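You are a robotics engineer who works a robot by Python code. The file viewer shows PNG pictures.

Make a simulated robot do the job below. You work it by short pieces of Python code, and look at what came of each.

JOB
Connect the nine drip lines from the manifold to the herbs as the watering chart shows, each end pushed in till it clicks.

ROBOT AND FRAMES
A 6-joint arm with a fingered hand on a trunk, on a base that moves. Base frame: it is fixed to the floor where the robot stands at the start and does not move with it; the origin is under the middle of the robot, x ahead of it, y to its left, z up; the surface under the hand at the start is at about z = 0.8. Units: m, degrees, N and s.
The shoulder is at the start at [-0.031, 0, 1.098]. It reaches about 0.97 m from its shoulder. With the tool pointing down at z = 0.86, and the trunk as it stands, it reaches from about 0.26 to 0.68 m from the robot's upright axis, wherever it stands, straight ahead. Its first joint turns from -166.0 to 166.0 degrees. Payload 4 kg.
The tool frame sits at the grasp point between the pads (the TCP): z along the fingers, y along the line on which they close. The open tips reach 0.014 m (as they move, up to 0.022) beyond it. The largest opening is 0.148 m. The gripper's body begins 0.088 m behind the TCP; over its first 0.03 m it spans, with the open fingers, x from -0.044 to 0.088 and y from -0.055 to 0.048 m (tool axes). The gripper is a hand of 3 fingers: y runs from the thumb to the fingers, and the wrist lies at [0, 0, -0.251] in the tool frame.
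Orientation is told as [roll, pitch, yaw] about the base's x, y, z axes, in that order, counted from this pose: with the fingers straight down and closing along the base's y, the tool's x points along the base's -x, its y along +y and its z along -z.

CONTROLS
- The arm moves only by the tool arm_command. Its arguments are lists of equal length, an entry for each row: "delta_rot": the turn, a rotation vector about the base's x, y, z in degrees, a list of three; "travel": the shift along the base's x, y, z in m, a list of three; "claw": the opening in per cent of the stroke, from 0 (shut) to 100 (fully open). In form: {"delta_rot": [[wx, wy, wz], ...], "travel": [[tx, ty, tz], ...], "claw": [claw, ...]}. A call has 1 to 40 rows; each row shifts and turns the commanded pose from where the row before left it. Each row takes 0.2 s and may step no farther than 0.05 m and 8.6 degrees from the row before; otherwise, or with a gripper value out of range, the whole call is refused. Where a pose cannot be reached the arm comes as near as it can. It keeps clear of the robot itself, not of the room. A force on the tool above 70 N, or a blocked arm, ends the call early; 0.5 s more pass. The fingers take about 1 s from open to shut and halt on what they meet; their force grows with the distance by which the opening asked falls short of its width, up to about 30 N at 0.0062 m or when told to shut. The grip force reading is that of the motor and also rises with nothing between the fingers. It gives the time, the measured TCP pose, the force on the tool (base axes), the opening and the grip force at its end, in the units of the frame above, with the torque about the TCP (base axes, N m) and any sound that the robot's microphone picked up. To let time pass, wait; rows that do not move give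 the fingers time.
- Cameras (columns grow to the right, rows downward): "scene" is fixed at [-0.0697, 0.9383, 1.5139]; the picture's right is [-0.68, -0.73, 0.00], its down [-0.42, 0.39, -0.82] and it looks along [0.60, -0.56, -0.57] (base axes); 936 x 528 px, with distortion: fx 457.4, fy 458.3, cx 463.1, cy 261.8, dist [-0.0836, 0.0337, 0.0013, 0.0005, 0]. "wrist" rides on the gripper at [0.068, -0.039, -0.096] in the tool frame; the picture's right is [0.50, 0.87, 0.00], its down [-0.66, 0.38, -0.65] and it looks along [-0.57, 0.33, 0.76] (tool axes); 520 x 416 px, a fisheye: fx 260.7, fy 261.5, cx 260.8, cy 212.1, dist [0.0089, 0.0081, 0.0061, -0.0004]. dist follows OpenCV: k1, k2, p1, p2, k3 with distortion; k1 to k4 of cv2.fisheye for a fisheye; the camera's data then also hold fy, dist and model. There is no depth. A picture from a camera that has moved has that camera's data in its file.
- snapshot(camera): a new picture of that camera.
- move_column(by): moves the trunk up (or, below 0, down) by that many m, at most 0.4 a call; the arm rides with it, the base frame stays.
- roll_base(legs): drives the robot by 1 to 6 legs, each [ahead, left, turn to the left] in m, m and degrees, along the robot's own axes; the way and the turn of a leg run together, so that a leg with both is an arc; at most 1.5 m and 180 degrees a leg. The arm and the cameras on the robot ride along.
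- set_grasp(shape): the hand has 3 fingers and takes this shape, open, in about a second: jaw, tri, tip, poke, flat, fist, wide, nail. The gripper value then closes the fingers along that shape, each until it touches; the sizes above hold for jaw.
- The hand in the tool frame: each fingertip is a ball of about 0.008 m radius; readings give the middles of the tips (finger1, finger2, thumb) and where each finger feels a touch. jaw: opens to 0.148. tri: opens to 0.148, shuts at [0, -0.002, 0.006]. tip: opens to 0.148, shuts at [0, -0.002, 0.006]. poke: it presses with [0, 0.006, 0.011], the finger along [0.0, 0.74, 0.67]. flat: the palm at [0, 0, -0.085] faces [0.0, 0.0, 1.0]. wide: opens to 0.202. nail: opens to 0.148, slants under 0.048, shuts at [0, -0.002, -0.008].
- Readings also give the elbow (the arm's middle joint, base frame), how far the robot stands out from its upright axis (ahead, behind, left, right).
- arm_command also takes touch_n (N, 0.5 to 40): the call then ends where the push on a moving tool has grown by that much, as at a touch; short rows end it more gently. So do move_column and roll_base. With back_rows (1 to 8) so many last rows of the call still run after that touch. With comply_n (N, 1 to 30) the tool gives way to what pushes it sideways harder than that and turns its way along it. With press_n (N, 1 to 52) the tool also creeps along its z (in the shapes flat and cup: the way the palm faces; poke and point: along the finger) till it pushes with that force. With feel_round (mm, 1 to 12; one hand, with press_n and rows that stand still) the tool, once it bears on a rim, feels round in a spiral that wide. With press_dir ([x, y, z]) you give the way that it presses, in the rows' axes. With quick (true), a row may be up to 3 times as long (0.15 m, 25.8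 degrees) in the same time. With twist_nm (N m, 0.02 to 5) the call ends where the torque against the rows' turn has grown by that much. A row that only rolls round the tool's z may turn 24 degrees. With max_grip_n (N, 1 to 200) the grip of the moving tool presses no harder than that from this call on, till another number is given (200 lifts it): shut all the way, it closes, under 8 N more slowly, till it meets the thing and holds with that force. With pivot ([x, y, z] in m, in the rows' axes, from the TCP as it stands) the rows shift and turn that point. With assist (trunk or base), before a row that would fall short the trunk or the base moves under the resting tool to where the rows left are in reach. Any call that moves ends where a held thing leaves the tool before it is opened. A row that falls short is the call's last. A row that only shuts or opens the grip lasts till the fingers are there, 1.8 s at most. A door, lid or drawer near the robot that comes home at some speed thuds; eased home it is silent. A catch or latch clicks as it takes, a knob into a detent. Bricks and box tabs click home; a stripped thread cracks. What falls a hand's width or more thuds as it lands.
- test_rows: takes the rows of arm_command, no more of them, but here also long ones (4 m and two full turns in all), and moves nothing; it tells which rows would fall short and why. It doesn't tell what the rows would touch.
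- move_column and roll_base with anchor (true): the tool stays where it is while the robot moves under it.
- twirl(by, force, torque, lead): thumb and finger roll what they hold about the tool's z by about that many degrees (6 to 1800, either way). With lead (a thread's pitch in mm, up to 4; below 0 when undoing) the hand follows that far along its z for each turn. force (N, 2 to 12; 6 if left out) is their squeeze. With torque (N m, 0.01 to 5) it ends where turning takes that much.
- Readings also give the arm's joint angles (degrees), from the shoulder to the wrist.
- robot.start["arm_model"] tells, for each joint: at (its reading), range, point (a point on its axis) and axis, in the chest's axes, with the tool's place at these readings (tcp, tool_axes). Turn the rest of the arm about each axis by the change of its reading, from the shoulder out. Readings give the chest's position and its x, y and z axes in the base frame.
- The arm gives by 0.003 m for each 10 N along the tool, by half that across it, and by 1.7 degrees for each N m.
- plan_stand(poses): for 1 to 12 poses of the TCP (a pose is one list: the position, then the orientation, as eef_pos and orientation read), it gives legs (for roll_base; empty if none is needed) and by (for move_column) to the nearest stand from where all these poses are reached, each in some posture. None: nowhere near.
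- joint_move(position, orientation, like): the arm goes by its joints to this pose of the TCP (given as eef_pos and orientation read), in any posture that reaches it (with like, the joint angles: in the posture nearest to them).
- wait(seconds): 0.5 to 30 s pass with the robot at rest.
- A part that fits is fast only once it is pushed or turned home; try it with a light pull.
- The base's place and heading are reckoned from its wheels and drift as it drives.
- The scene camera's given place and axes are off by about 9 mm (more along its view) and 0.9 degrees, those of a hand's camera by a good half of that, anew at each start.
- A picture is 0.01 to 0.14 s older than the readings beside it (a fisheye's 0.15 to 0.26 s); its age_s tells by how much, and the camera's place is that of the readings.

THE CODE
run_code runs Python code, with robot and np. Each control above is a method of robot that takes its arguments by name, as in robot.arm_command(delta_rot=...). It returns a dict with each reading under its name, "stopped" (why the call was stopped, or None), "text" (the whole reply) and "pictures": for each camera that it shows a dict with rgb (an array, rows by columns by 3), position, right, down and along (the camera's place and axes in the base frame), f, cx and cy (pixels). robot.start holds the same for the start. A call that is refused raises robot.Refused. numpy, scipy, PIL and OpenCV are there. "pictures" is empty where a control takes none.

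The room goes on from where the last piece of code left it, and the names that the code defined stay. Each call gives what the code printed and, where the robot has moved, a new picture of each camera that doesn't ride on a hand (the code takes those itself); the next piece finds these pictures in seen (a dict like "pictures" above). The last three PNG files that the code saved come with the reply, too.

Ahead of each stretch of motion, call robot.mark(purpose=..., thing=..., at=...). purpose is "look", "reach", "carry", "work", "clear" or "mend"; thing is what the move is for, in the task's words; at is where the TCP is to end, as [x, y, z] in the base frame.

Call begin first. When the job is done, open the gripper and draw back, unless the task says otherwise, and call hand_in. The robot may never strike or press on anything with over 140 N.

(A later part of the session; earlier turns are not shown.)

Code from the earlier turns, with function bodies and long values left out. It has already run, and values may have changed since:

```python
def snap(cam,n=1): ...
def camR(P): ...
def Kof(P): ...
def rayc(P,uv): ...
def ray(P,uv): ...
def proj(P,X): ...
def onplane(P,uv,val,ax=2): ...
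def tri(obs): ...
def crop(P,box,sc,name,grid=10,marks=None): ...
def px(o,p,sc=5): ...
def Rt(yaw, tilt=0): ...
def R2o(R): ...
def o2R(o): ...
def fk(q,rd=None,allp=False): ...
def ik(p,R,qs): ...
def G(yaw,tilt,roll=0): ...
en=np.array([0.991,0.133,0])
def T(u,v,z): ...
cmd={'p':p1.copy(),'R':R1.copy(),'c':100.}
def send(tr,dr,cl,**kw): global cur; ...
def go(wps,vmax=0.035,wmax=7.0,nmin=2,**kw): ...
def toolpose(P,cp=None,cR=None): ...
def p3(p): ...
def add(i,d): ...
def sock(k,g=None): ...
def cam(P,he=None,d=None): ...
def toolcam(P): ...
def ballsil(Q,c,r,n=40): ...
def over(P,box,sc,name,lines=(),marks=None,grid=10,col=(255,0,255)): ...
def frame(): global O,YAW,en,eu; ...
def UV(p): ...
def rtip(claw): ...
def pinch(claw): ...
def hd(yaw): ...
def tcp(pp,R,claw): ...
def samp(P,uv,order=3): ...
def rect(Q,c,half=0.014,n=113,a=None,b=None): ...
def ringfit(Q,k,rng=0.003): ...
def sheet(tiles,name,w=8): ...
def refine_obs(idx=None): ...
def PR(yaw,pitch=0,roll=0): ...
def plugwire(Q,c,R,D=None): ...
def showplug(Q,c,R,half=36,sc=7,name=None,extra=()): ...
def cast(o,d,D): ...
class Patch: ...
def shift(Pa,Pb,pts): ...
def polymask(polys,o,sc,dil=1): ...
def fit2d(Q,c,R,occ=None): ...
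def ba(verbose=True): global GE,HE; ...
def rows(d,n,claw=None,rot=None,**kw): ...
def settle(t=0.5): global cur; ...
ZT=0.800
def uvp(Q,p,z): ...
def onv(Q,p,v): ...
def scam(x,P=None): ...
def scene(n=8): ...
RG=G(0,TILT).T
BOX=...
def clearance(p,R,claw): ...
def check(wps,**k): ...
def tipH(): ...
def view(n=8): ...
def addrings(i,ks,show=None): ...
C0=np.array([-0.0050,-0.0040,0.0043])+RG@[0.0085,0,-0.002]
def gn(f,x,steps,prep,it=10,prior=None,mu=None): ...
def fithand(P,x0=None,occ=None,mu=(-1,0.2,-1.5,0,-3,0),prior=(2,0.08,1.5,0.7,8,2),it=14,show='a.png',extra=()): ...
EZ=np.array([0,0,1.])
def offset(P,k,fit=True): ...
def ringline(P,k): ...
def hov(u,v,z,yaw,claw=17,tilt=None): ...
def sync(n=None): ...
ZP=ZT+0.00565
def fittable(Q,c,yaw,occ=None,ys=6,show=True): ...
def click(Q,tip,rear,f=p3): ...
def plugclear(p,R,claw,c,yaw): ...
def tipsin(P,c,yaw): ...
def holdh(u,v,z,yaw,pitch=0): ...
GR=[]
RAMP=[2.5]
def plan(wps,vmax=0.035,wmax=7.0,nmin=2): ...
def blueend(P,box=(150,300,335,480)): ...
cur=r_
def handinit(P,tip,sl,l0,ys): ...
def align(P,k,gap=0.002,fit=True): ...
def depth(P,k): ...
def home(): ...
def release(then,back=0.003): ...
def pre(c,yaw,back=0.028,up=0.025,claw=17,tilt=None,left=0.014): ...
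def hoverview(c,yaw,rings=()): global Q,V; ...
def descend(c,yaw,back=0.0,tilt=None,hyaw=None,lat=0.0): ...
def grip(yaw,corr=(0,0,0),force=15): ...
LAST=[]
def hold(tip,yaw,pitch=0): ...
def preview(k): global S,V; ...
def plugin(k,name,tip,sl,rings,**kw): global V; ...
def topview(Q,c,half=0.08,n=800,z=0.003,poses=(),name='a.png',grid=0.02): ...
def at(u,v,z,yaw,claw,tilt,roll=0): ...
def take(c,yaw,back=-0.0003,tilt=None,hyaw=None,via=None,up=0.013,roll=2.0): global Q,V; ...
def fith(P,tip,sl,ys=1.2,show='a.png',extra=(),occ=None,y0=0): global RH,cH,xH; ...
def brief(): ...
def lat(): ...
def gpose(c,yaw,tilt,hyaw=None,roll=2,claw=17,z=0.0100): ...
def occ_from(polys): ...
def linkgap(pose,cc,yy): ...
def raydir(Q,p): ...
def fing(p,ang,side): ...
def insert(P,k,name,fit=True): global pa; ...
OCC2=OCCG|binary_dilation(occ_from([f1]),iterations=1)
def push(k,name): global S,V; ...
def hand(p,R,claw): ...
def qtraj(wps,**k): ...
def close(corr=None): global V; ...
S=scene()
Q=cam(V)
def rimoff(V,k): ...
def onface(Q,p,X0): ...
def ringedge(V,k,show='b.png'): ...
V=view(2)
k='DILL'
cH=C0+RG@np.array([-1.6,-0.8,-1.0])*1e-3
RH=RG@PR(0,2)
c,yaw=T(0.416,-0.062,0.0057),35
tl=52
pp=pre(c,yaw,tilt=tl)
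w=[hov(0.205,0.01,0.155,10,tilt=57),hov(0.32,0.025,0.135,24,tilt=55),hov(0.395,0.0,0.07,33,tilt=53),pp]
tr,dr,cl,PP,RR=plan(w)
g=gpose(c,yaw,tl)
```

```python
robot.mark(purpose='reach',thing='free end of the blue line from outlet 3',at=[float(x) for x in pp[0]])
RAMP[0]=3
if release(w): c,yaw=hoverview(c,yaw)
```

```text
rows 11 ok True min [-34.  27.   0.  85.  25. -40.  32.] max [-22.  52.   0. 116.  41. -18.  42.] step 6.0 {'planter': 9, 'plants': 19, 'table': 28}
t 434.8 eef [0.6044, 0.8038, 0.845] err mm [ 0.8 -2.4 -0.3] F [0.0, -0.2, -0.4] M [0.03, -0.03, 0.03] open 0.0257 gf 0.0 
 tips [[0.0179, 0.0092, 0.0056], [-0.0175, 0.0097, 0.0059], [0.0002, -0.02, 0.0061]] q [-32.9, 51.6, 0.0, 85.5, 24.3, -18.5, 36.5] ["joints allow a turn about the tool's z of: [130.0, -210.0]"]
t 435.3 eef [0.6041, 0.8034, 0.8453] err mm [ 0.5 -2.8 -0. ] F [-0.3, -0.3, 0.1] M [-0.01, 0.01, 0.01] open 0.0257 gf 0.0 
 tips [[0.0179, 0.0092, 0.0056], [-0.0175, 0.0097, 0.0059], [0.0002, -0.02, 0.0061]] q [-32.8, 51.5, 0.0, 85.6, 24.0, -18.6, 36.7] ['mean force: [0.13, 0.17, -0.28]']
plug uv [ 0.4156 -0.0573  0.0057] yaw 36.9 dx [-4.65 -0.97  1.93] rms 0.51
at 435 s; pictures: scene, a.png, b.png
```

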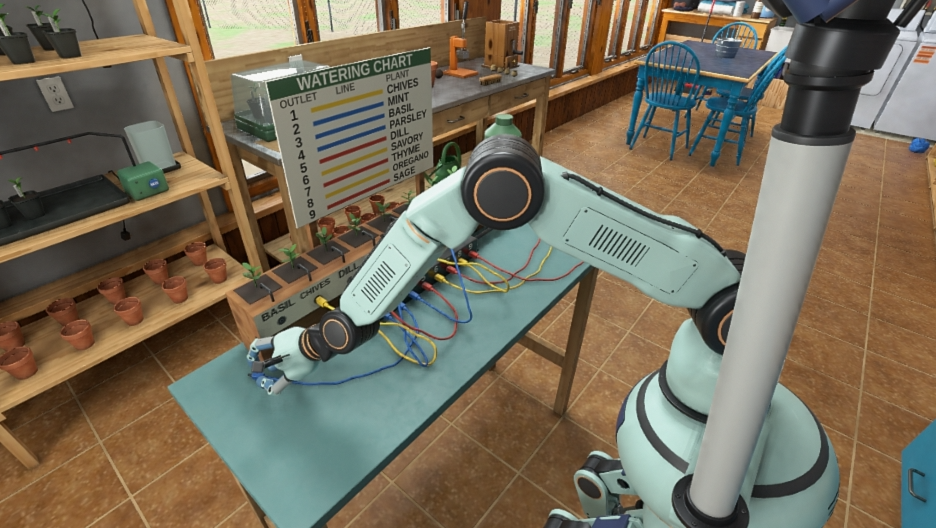

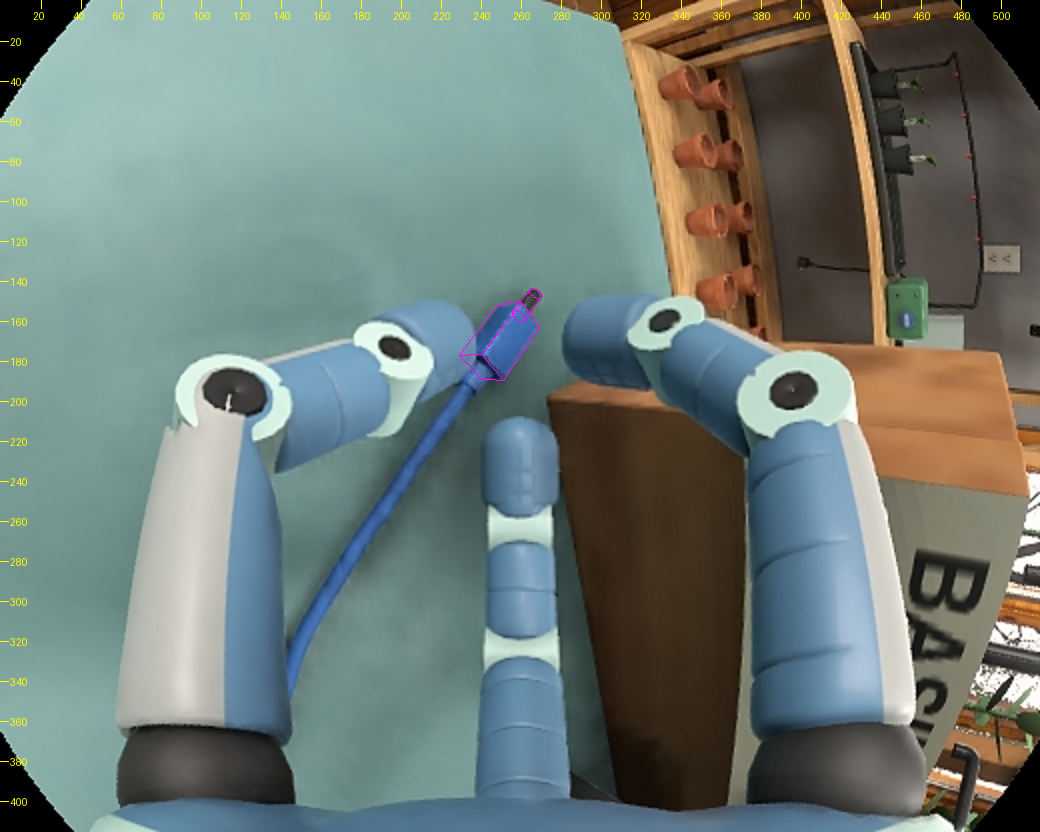

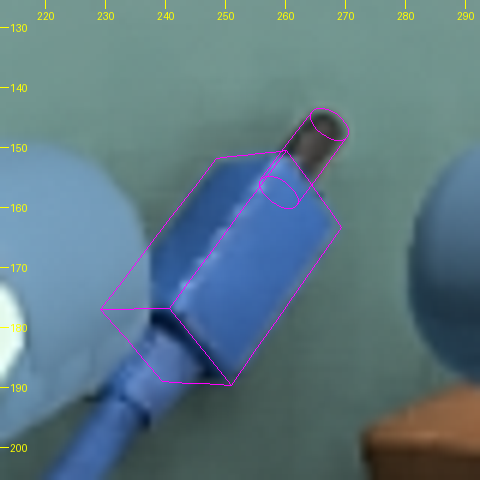

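```python
print(UV(onplane(Q,[(273,199)],ZT)[0]))
b=BOX['planter']; L=[proj(Q,[T(0.39,-0.052,z) for z in np.linspace(0.086,0.151,8)]),proj(Q,[T(u,-0.052,0.086) for u in np.linspace(0.39,0.2,12)]),proj(Q,[T(u,-0.08,0.0) for u in np.linspace(0.39,0.2,12)]),proj(Q,[T(0.39,-0.08,z) for z in np.linspace(0,0.086,8)])]
over(V,(0,0,520,416),2,'a.png',L,grid=20)
for hy in (36.9,33): 
    g=gpose(c,yaw,52,hy); print({k_:round(v*1e3) for k_,v in clearance(*g).items() if v<0.03})
```

```text
[ 0.3886 -0.0779  0.    ]
{'planter': 8, 'pbase': 12, 'table': 4}
{'planter': 8, 'pbase': 13, 'table': 4}
at 435 s; pictures: a.png
```

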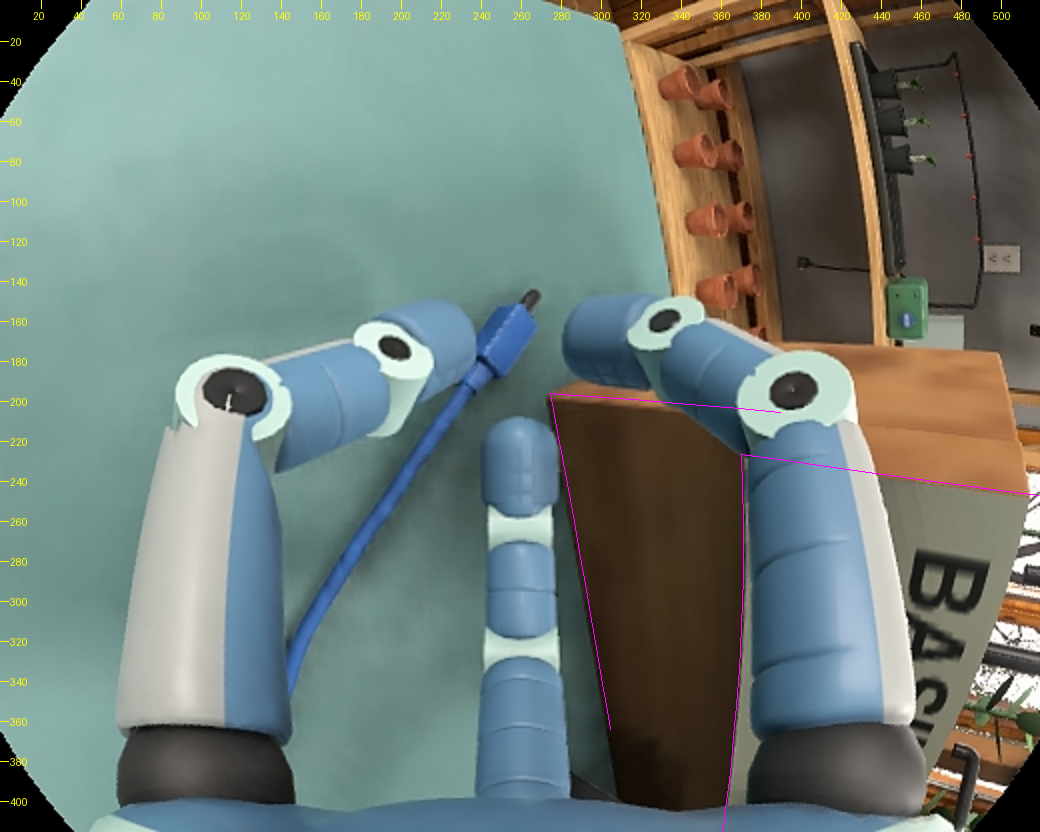

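```python
RAMP[0]=2.5; take(c,yaw,tilt=51)
```

```text
rows 5 ok True min [-33.  52.   0.  77.  11. -19.  36.] max [-30.  57.   0.  86.  25. -13.  48.] step 7.0 {'planter': 7, 'pbase': 12, 'table': 4}
t 437.0 eef [0.6304, 0.8104, 0.8231] err mm [-0.2  0.7  1.6] F [0.4, -0.9, 0.0] M [-0.01, -0.01, 0.01] open 0.0257 gf 0.0 
 tips [[0.0179, 0.0092, 0.0056], [-0.0175, 0.0097, 0.0059], [0.0002, -0.02, 0.0061]] q [-30.4, 56.5, 0.0, 77.3, 10.9, -12.6, 48.0] ['mean force: [-0.17, 0.08, 0.03]']
plug uv [ 0.4155 -0.0583  0.0057] yaw 38.1 dx [1.05 0.02 1.22] rms 0.57
tips in plug frame [[11.7, 1.6, 29.5], [-7.6, -15.4, 5.1], [-6.5, 19.2, 6.5]] mid [-7.1  1.9  5.8]
t 438.6 eef [0.6319, 0.8101, 0.8187] err mm [-0.6  1.4  1.8] F [0.5, 1.6, 1.5] M [0.01, -0.02, 0.02] open 0.0156 gf 11.3 
 tips [[0.0049, 0.0026, 0.006], [-0.015, 0.0078, 0.0053], [-0.0004, -0.0181, 0.0051]] q [-30.3, 57.1, 0.0, 76.7, 10.4, -12.7, 48.5] ['mean force: [0.45, 0.38, 1.52]', 'touch: [-, [-0.0223, 0.0082, 0.0118], [-0.0048, -0.0187, 0.0139]]', "joints allow a turn about the tool's z of: [120.0, -220.0]"]
tips in grip frame [[-0.8, -0.8, 11.2], [-9.1, -15.2, -0.9], [-9.4, 14.5, -1.0]] side tips height difference 0.2
at 439 s; pictures: scene, c.png, b.png
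```

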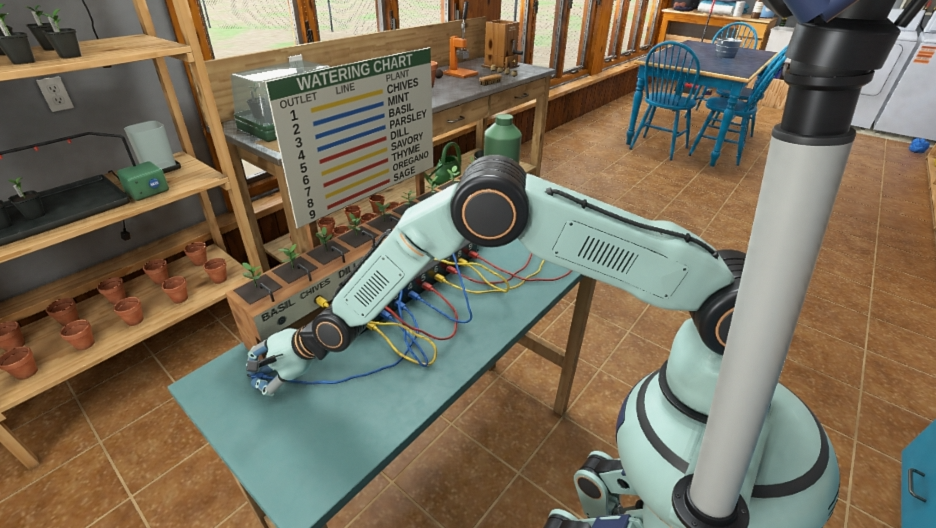

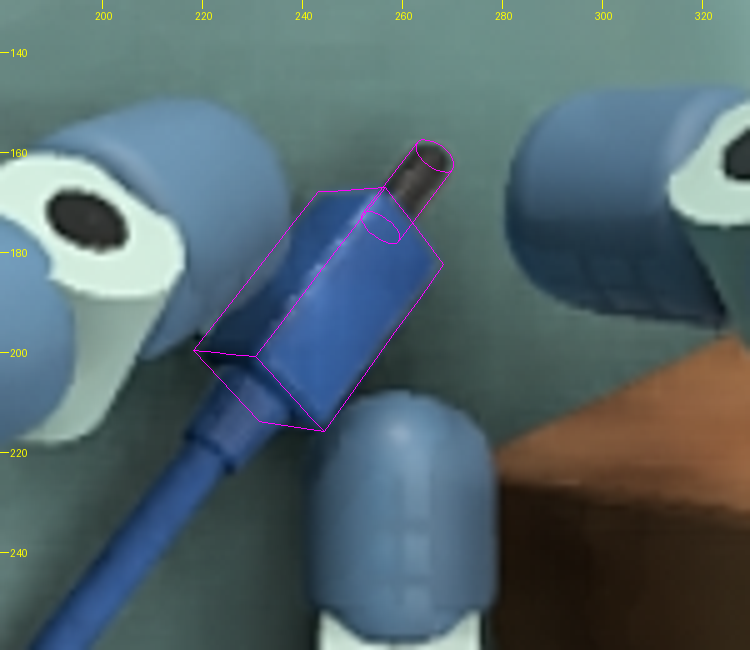

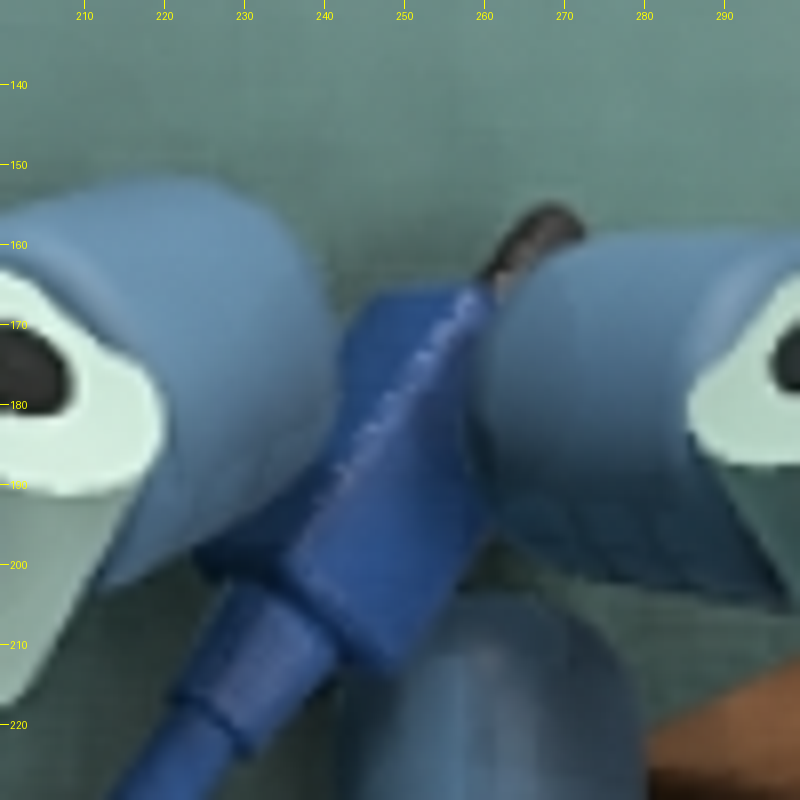

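```python
robot.mark(purpose='reach',thing='free end of the blue line from outlet 3',at=[float(x) for x in cmd['p']+EZ*0.0015])
send(np.array([EZ*0.0008,EZ*0.0007,EZ*0,EZ*0]),np.zeros((4,3)),np.zeros(4)); brief()
print('tips in grip frame',((np.array(cur['fingertips'])-C0)@RG*1e3).round(1).tolist())
V=view(4); crop(V,(200,130,300,230),8,'b.png',10)
```

```text
t 439.6 eef [0.6316, 0.8104, 0.8213] err mm [-0.9  1.7  2.9] F [0.3, 0.1, 1.7] M [0.04, -0.05, -0.01] open 0.0141 gf 14.3 
 tips [[0.0013, 0.0008, 0.002], [-0.0105, 0.007, 0.0039], [0.0, -0.0123, 0.0038]] q [-30.3, 57.0, 0.0, 76.8, 10.4, -12.7, 48.4] ['mean force: [1.06, 0.25, 2.44]', 'touch: [[-0.0023, 0.0004, 0.0097], [-0.0073, 0.0024, 0.0041], [-0.0021, -0.009, 0.0041]]', "joints allow a turn about the tool's z of: [120.0, -220.0]"]
tips in grip frame [[-6.3, -1.0, 9.9], [-8.4, -12.3, 2.8], [-8.8, 9.7, 2.4]]
at 440 s; pictures: scene, b.png
```

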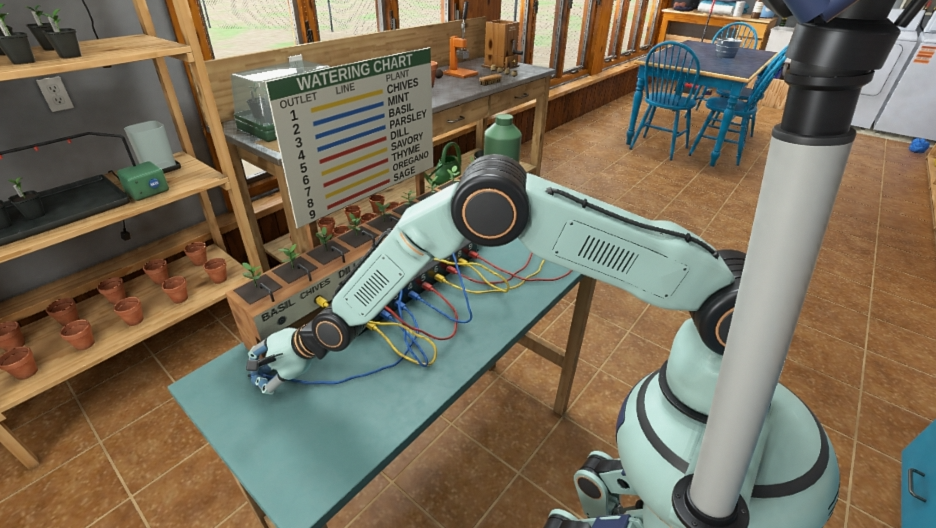

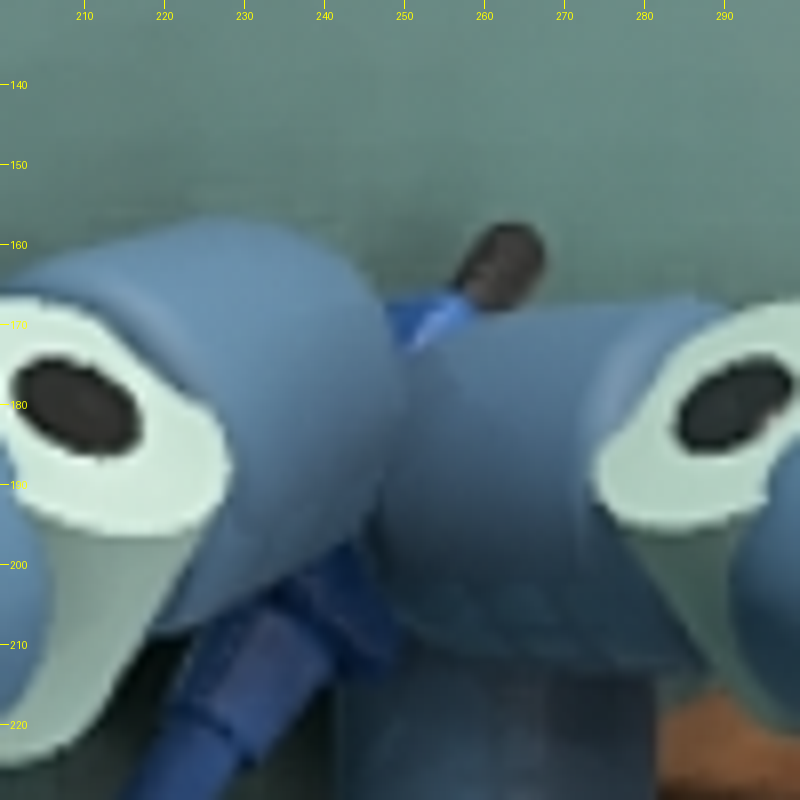

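```python
GR.clear(); GR.append((cur['fingertips'],cur.get('touch')))
k='BASIL'
fith(V,(263.8,160.5),(226,221),ys=3,occ=OCC2); print(cur['touch'], [((np.array(t_)-cH)@RH*1e3).round(1) for t_ in cur['touch']],((np.array(cur['fingertips'])-cH)@RH*1e3).round(1).tolist())
```

```text
lat -0.74 init [-3.2 -0.7 -2.9  0.6 -1.6  0. ] inhand [-3.28 -0.74 -3.02  0.3  -1.61 -1.15] rms 0.5 tip [19.51 -0.59 -3.66] px [[264.  160.4]]
[[-0.0023, 0.0004, 0.0097], [-0.0073, 0.0024, 0.0041], [-0.0021, -0.009, 0.0041]] [array([ 1.6, -1.9,  6. ]), array([-5. , -6.1,  5.9]), array([-5.5,  6.4,  5.1])] [[-3.4, -0.5, 12.8], [-5.4, -11.7, 5.5], [-5.6, 10.3, 5.5]]
at 440 s; pictures: a.png
```

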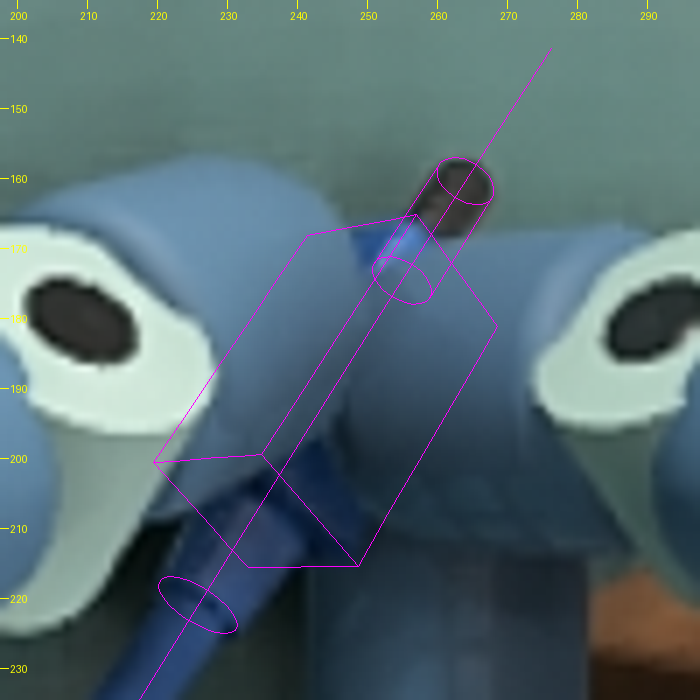

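```python
robot.mark(purpose='mend',thing='grip on the free end of the blue line from outlet 3',at=[float(x) for x in np.array(cur['eef_pos'])-EZ*0.0017])
send(np.array([-EZ*0.0007,-EZ*0.0011,EZ*0]),np.zeros((3,3)),np.zeros(3),max_grip_n=3); brief()
print('tips in grip frame',((np.array(cur['fingertips'])-C0)@RG*1e3).round(1).tolist())
send(np.zeros((2,3)),np.zeros((2,3)),np.zeros(2),max_grip_n=15); brief()
print('tips in grip frame',((np.array(cur['fingertips'])-C0)@RG*1e3).round(1).tolist())
V=view(4); crop(V,(200,130,300,230),8,'b.png',10)
```

```text
t 440.7 eef [0.6331, 0.8107, 0.819] err mm [0.6 2.  2.4] F [-0.6, -0.3, 1.1] M [-0.01, 0.0, 0.03] open 0.0144 gf 3.3 
 tips [[0.0032, 0.0019, 0.0039], [-0.0109, 0.0074, 0.0036], [-0.0001, -0.0154, 0.0038]] q [-30.3, 57.2, 0.0, 76.4, 10.6, -12.5, 48.2] ['touch: [[-0.0017, 0.0018, 0.01], [-0.0087, 0.0008, 0.0041], [-0.003, -0.0099, 0.0031]]', "joints allow a turn about the tool's z of: [120.0, -220.0]"]
tips in grip frame [[-3.5, -1.0, 10.7], [-8.8, -12.8, 2.9], [-9.7, 12.3, 1.0]]
t 441.6 eef [0.6324, 0.8107, 0.8212] err mm [-0.1  2.   4.6] F [0.8, 0.1, 3.3] M [0.05, -0.06, -0.02] open 0.0137 gf 14.9 
 tips [[0.0012, 0.0007, 0.0026], [-0.0107, 0.0056, 0.0045], [0.0002, -0.0148, 0.0046]] q [-30.3, 57.2, 0.0, 76.5, 10.4, -12.8, 48.4] ['mean force: [0.17, 0.01, 2.72]', 'touch: [[-0.0021, 0.0008, 0.0112], [-0.0085, 0.0023, 0.0043], [-0.0021, -0.0087, 0.0039]]', "joints allow a turn about the tool's z of: [120.0, -220.0]"]
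tips in grip frame [[-5.9, -1.0, 9.4], [-8.4, -11.2, 1.8], [-8.7, 12.0, 1.1]]
at 442 s; pictures: scene, b.png
```

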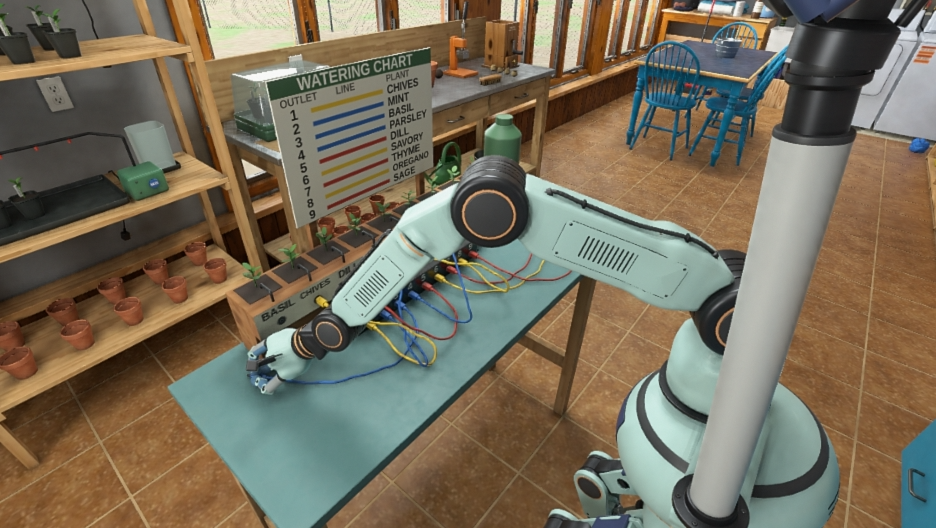

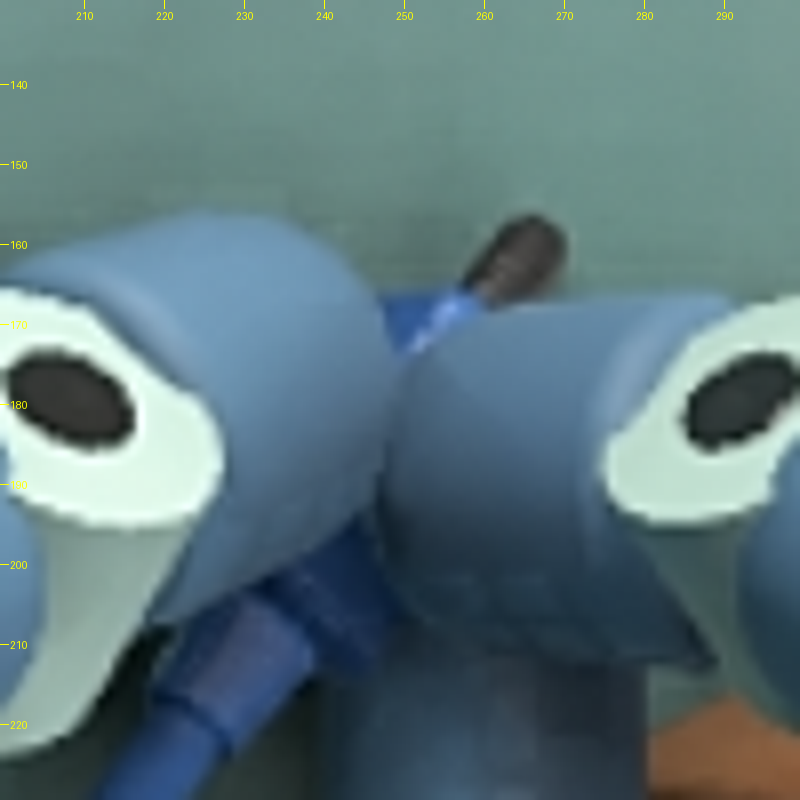

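```python
GR.clear(); GR.append((cur['fingertips'],cur.get('touch')))
fith(V,(266,159.7),(223.8,220),ys=3,occ=OCC2); print([((np.array(t_)-cH)@RH*1e3).round(1) for t_ in cur['touch']],((np.array(cur['fingertips'])-cH)@RH*1e3).round(1).tolist())
sync(); cH=C0+RG@np.array([-2.4,-0.6,-2.2])*1e-3; RH=RG@PR(0,1)
print(UV(cmd['p']+cmd['R']@C0))
w=[holdh(0.414,-0.045,0.02,36,-5),holdh(0.395,-0.012,0.065,27,-3),holdh(0.355,0.0,0.108,12,-1),hold(sock(k)-0.013*en,YAW)]
RAMP[0]=3.5; ok=check(w,vmax=0.025); print(qtraj(w,vmax=0.025))
tr,dr,cl,PP,RR=plan(w,vmax=0.025)
for p,R in zip(PP,RR.as_matrix()): print(UV(p).round(3),{k_:round(v*1e3) for k_,v in clearance(p,R,0).items() if v<0.03})
```

```text
lat -0.43 init [-3.  -0.4 -3.   0.3  2.6  0. ] inhand [-2.95 -0.43 -2.92  0.03  2.86 -1.68] rms 0.69 tip [19.82 -0.42 -1.78] px [[266.7 159.4]]
[array([ 3.2, -2.4,  5.2]), array([-5.2, -6.9,  5.1]), array([-5.5,  5.8,  5.7])] [[-2.3, -0.9, 12.5], [-5.2, -10.9, 4.6], [-5.6, 12.3, 4.6]]
[ 0.4191 -0.0613  0.0096]
rows 9 ok True min [-39.  41.   0.  76.  11. -39.  16.] max [-30.  57.   0.  98.  69. -13.  48.] step 10.0 {'planter': 8, 'pbase': 14, 'table': 5}
[[-30.  57.   0.  76.  11. -13.  48.]
 [-31.  56.   0.  79.  14. -15.  45.]
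 [-32.  54.   0.  83.  18. -19.  41.]
 [-34.  51.   0.  88.  27. -22.  36.]
 [-35.  48.   0.  92.  35. -26.  32.]
 [-37.  45.   0.  95.  44. -30.  27.]
 [-38.  42.   0.  97.  54. -34.  23.]
 [-39.  41.   0.  98.  62. -38.  20.]
 [-39.  42.   0.  96.  66. -39.  17.]
 [-39.  43.   0.  94.  69. -39.  16.]]
[ 0.414 -0.055  0.02 ] {'planter': 8, 'pbase': 14, 'table': 5}
[ 0.413 -0.049  0.023] {'planter': 8, 'pbase': 19, 'table': 9}
[ 0.409 -0.038  0.031] {'planter': 13, 'pbase': 28, 'table': 16}
[ 0.403 -0.023  0.046] {'planter': 23}
[ 0.396 -0.009  0.066] {}
[ 0.384 -0.001  0.087] {}
[0.366 0.006 0.108] {}
[0.352 0.008 0.118] {}
[ 0.344 -0.002  0.12 ] {}
[ 0.339 -0.01   0.12 ] {'planter': 27}
at 442 s; pictures: a.png
```

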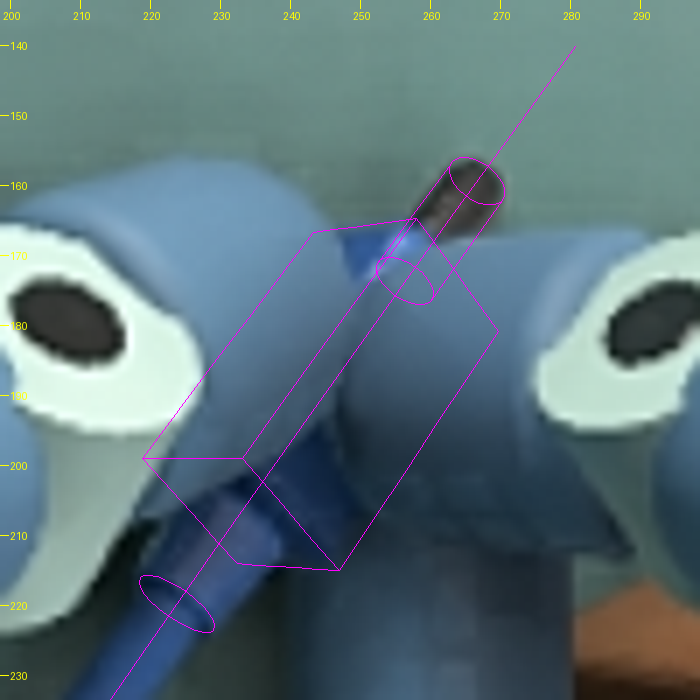

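```python
robot.mark(purpose='carry',thing='blue line from outlet 3 to the basil socket',at=[float(x) for x in w[-1][0]])
go(w,vmax=0.025); RAMP[0]=2.5; GR.append((cur['fingertips'],cur.get('touch'))); preview(k); GR.append((cur['fingertips'],cur.get('touch')))
```

```text
t 442.8 eef [0.6084, 0.8006, 0.8358] err mm [0. 0. 0.] F [0.0, -0.4, -0.5] M [0.02, 0.01, 0.0] open 0.0026 gf 0.2 
 tips [[0.0028, 0.0009, 0.0055], [-0.0094, 0.0073, 0.0076], [0.0001, -0.0123, 0.0063]] q [-32.6, 52.8, 0.0, 85.4, 22.3, -20.5, 38.9] ["joints allow a turn about the tool's z of: [130.0, -210.0]", 'stopped in row 4: the held thing left the tool; the commanded pose is now the measured one']
t 443.4 eef [0.6086, 0.8006, 0.8359] err mm [0.2 0.  0.1] F [-0.2, 0.0, -0.4] M [-0.01, 0.04, -0.01] open 0.0002 gf 14.7 
 tips [[0.0059, 0.0034, 0.0074], [-0.0082, 0.0043, 0.0071], [0.0001, -0.008, 0.007]] q [-32.6, 52.9, 0.0, 85.3, 22.1, -20.5, 39.1] ['mean force: [0.13, -0.02, 0.32]']
at 443 s; pictures: scene, b.png, a.png
```

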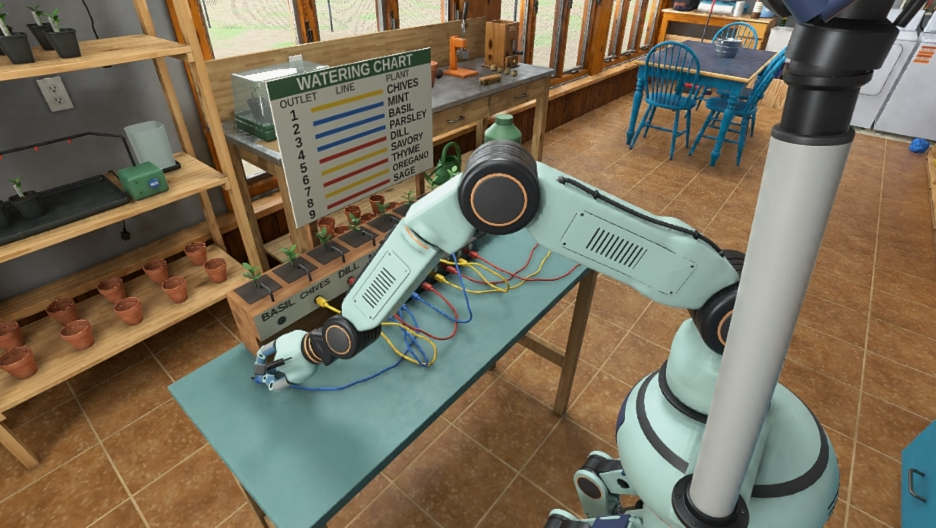

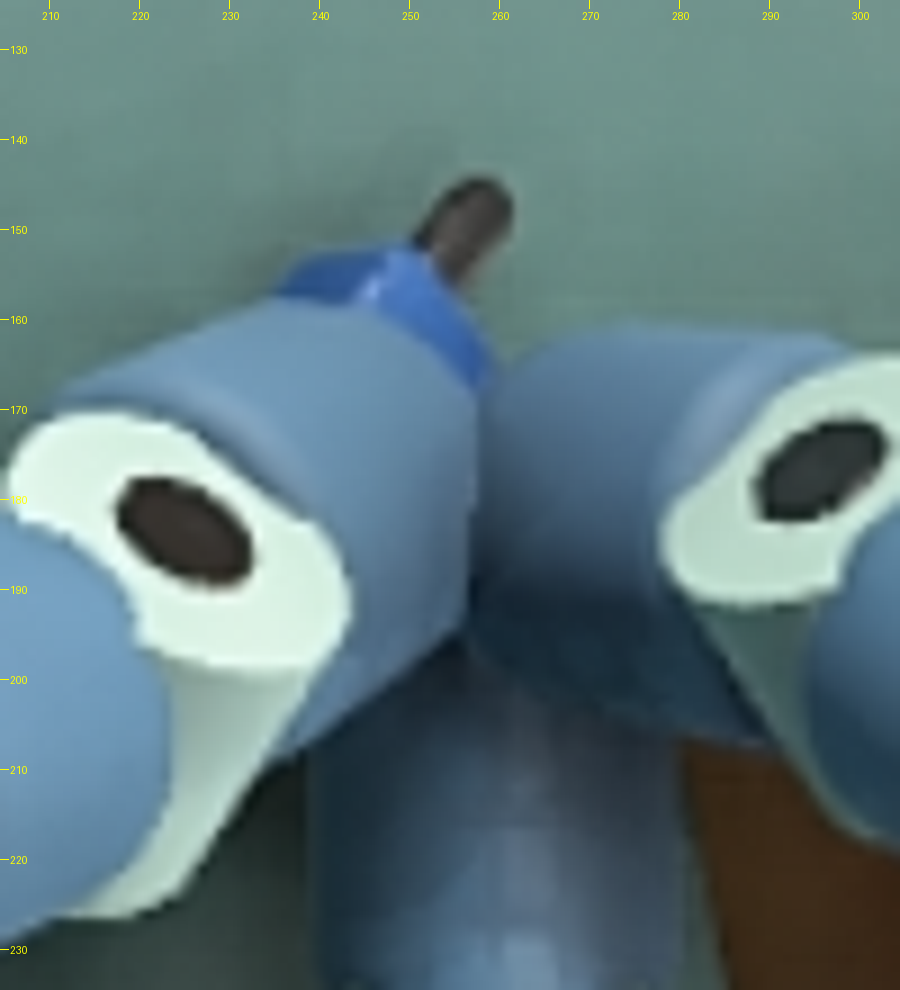

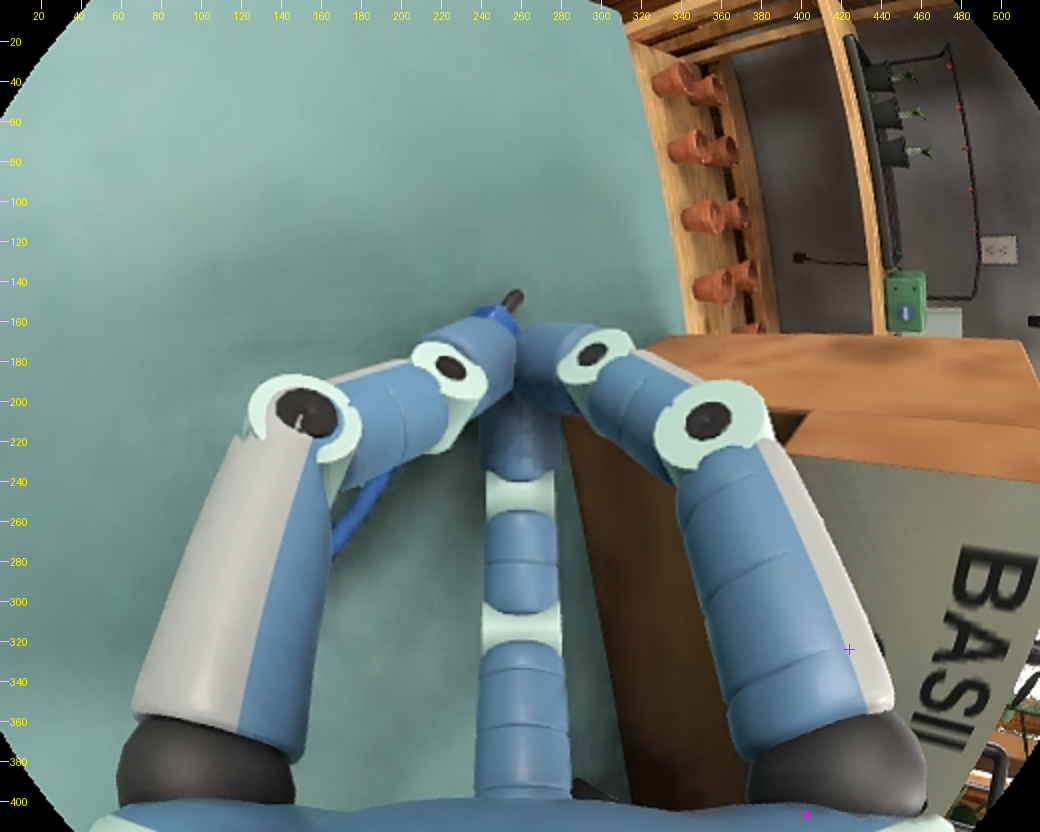

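```python
robot.mark(purpose='mend',thing='free end of the blue line from outlet 3',at=[float(x) for x in cmd['p']])
rows([0,0,0],1,claw=17); GR.clear()
V=view(); Q=cam(V); over(V,(200,120,320,240),7,'b.png',[],grid=10); over(V,(0,0,520,416),2,'a.png',[],grid=20)
```

```text
t 444.4 eef [0.6086, 0.8007, 0.8357] err mm [ 0.2  0.1 -0.1] F [0.1, 0.5, -0.3] M [0.0, -0.02, 0.01] open 0.0258 gf 0.1 
 tips [[0.0178, 0.0099, 0.0066], [-0.0176, 0.0101, 0.0059], [0.0002, -0.0205, 0.0054]] q [-32.6, 52.9, 0.0, 85.3, 22.1, -20.5, 39.1] ['mean force: [-0.05, 0.05, 0.25]', "joints allow a turn about the tool's z of: [130.0, -210.0]"]
at 444 s; pictures: scene, b.png, a.png
```

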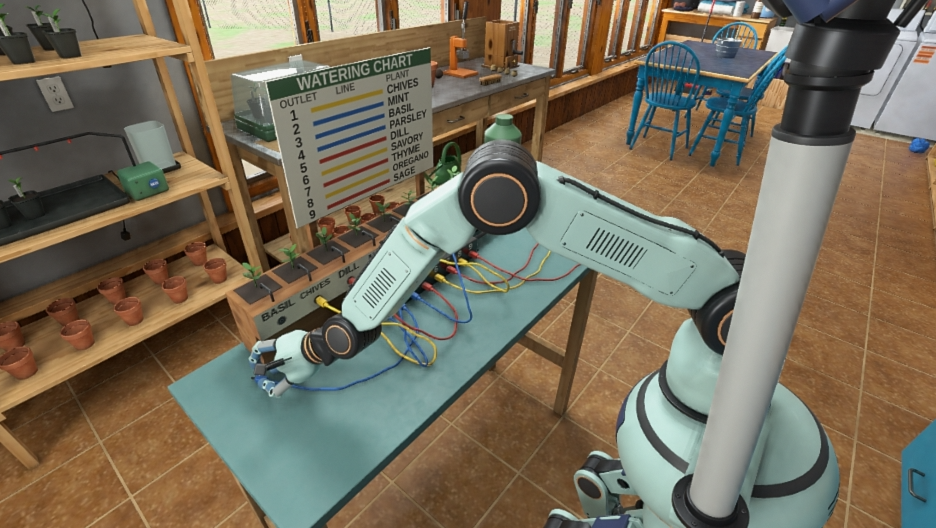

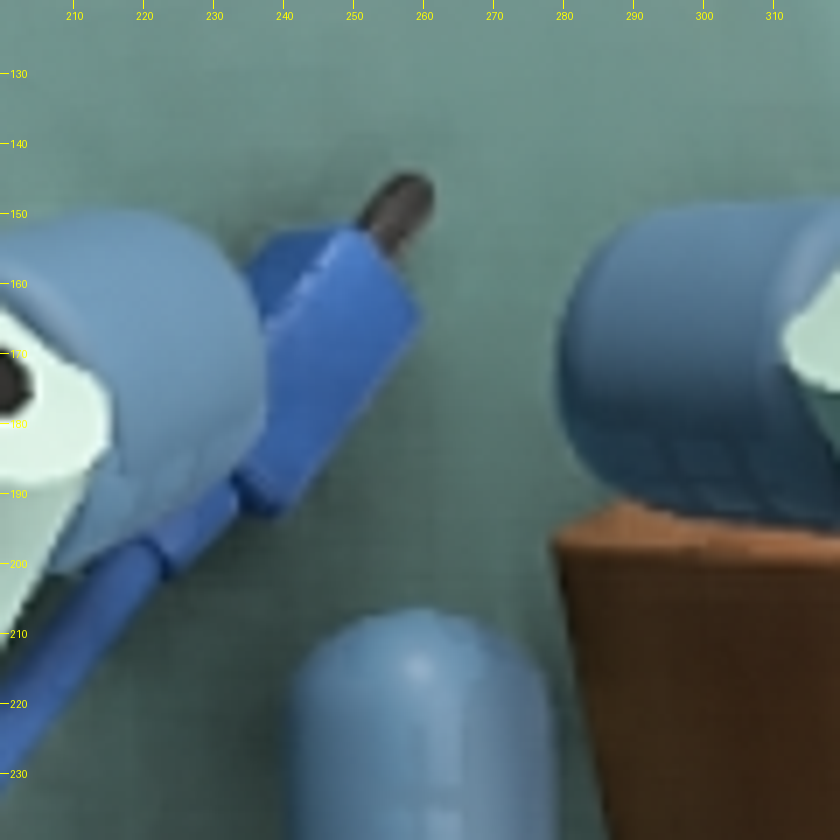

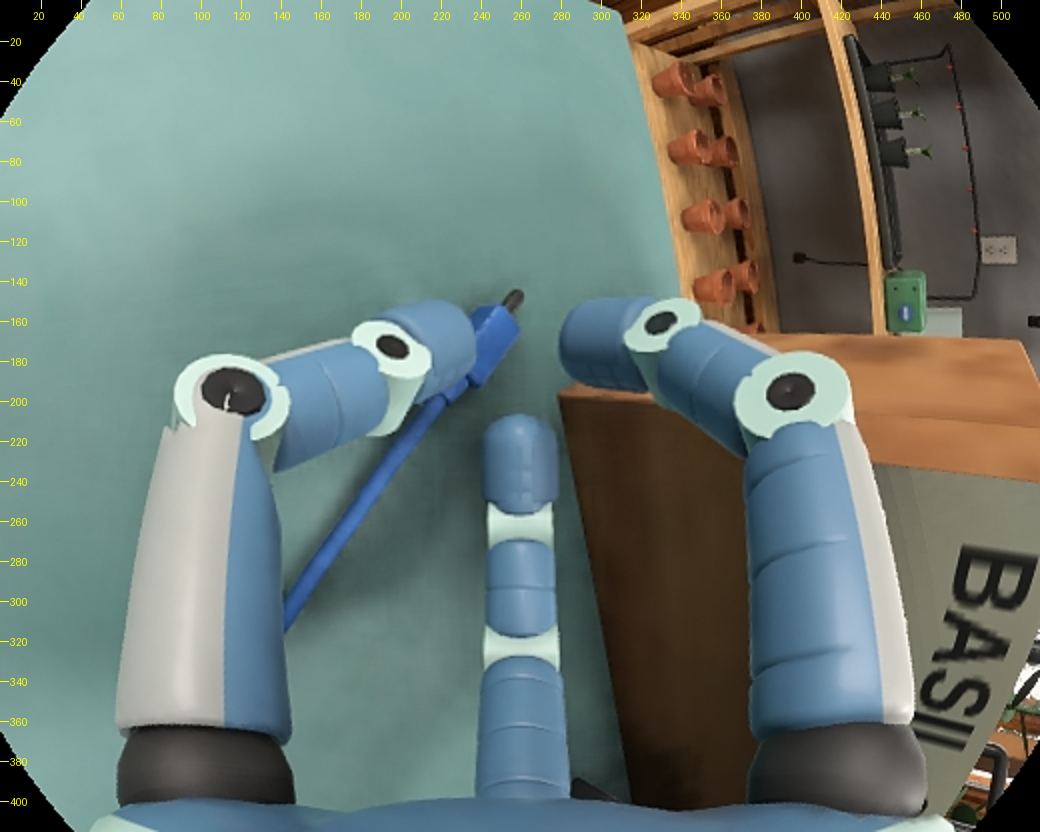

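```python
c,yaw=click(Q,(258.5,147),(220,199),f=lambda p:p); print(UV(c),yaw)
c,yaw,t=fittable(Q,c,yaw); t.save('b.png')
R_=o2R([29.7,43.6,-101.8]); p_=np.array([0.6319,0.8101,0.8187])
print('touch z',[(p_+R_@np.array(x))[2].round(4) for x in ([-0.0223,0.0082,0.0118],[-0.0048,-0.0187,0.0139])],'tips z',[(p_+R_@np.array(x))[2].round(4) for x in ([-0.015,0.0078,0.0053],[-0.0004,-0.0181,0.0051])])
print(ZT,ZP,[ (cl_,round(rtip(cl_),4)) for cl_ in (17,14.5,13,12,11,10,9)])
for tl in (48,51):
    R_=G(yaw,tl,2)
    for cl_ in (17,14.5,13,12,11,10,9,8):
        r=rtip(cl_); tp=np.array([[r*np.cos(a),r*np.sin(a),0.006] for a in np.radians([30,150,270])]); print(tl,cl_,((tp@R_.T)@PR(yaw)*1e3).round(1).tolist())
print(V['tp2'] if 'tp2' in V else Q['tp2'],V['eef'])
```

```text
[ 0.4156 -0.0459  0.0057] 36.19363187024257
plug uv [ 0.4155 -0.0457  0.0057] yaw 36.4 dx [-0.13 -0.14  0.25] rms 0.44
touch z [np.float64(0.7988), np.float64(0.7999)] tips z [np.float64(0.8078), np.float64(0.8087)]
0.8 0.8056500000000001 [(17, 0.0199), (14.5, 0.018), (13, 0.0169), (12, 0.0162), (11, 0.0154), (10, 0.0147), (9, 0.0139)]
48 17 [[17.8, -0.4, 10.8], [-2.2, -16.8, -12.0], [-2.2, 17.6, -10.8]]
48 14.5 [[16.5, -0.3, 9.4], [-1.6, -15.2, -11.2], [-1.6, 16.0, -10.2]]
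48 13 [[15.8, -0.3, 8.5], [-1.2, -14.3, -10.8], [-1.2, 15.0, -9.8]]
48 12 [[15.3, -0.3, 8.0], [-0.9, -13.6, -10.5], [-0.9, 14.3, -9.5]]
48 11 [[14.8, -0.3, 7.4], [-0.7, -13.0, -10.2], [-0.7, 13.7, -9.3]]
48 10 [[14.3, -0.2, 6.9], [-0.4, -12.4, -9.9], [-0.4, 13.0, -9.0]]
48 9 [[13.8, -0.2, 6.3], [-0.2, -11.7, -9.6], [-0.2, 12.4, -8.8]]
48 8 [[13.3, -0.2, 5.8], [0.1, -11.1, -9.3], [0.1, 11.7, -8.5]]
51 17 [[17.2, -0.4, 11.7], [-1.6, -16.8, -12.1], [-1.6, 17.6, -10.9]]
51 14.5 [[16.0, -0.4, 10.2], [-1.0, -15.2, -11.3], [-1.0, 16.0, -10.2]]
51 13 [[15.3, -0.3, 9.3], [-0.7, -14.3, -10.8], [-0.7, 15.0, -9.8]]
51 12 [[14.8, -0.3, 8.8], [-0.4, -13.6, -10.5], [-0.4, 14.3, -9.6]]
51 11 [[14.4, -0.3, 8.2], [-0.2, -13.0, -10.2], [-0.2, 13.7, -9.3]]
51 10 [[13.9, -0.3, 7.6], [0.1, -12.4, -9.9], [0.1, 13.0, -9.0]]
51 9 [[13.4, -0.2, 7.0], [0.3, -11.7, -9.6], [0.3, 12.4, -8.8]]
51 8 [[12.9, -0.2, 6.5], [0.5, -11.1, -9.3], [0.5, 11.7, -8.5]]
[0.6073 0.8012 0.8357] [0.6086 0.8007 0.8357]
at 444 s; pictures: b.png
```

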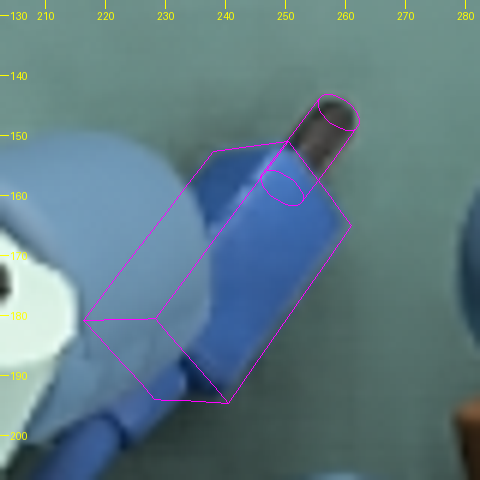

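```python
def setup(c,yaw,tilt,zt=0.8232,hyaw=None):
    """down to the grasp place with open fingers, then measure the plug against the tips"""
    global V,Q,LAST
    g=gpose(c,yaw,tilt,hyaw); p=g[0].copy(); p[2]=zt; 
    d=p-cmd['p']; via=cmd['p']+d*np.array([0.8,0.8,0.35])
    w=[(via,g[1],17),(p,g[1],17)]
    if not check(w,vmax=0.011,wmax=5): return None
    go(w,vmax=0.011,wmax=5); settle(); V=view(); Q=cam(V)
    c2,y2,t=fittable(Q,c,yaw,ys=3); t.save('c.png')
    X=(Q['tp2']+np.array(cur['fingertips'])@Q['tR2'].T-c2)@PR(y2)*1e3; mid=(X[1]+X[2])/2
    print('tips in plug frame',X.round(1).tolist(),'mid',mid.round(1)); LAST=[c2,y2,np.array([-6.5-mid[0]+0.3,0.2-mid[1],0])]; return c2,y2
robot.mark(purpose='mend',thing='free end of the blue line from outlet 3',at=[float(x) for x in gpose(c,yaw,50)[0]])
RAMP[0]=2.5; r_=setup(c,yaw,50)
```

```text
rows 3 ok True min [-33.  53.   0.  80.  15. -21.  39.] max [-31.  55.   0.  85.  22. -13.  45.] step 4.0 {'planter': 11, 'pbase': 23, 'table': 6}
t 445.4 eef [0.6167, 0.8075, 0.8234] err mm [-2.6 -1.   0.2] F [-0.4, 0.4, 0.5] M [0.02, 0.0, 0.01] open 0.0259 gf 0.0 
 tips [[0.0178, 0.0099, 0.0066], [-0.0176, 0.0101, 0.0059], [0.0002, -0.0205, 0.0054]] q [-31.1, 55.0, 0.0, 80.3, 14.5, -13.8, 45.4] ["joints allow a turn about the tool's z of: [130.0, -220.0]"]
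t 445.9 eef [0.6167, 0.8076, 0.8234] err mm [-2.6 -0.9  0.2] F [-0.3, 0.2, 0.5] M [-0.03, 0.0, -0.05] open 0.0259 gf 0.1 
 tips [[0.0178, 0.0099, 0.0066], [-0.0176, 0.0101, 0.0059], [0.0002, -0.0205, 0.0054]] q [-31.2, 55.0, 0.0, 80.3, 14.5, -13.9, 45.4] ['mean force: [-0.32, 0.11, -0.53]']
plug uv [ 0.4155 -0.045   0.0057] yaw 36.1 dx [-0.73 -0.15 -0.38] rms 0.54
tips in plug frame [[11.6, -0.0, 29.1], [-8.3, -17.2, 5.4], [-8.9, 18.2, 7.1]] mid [-8.6  0.5  6.3]
at 446 s; pictures: scene, c.png
```

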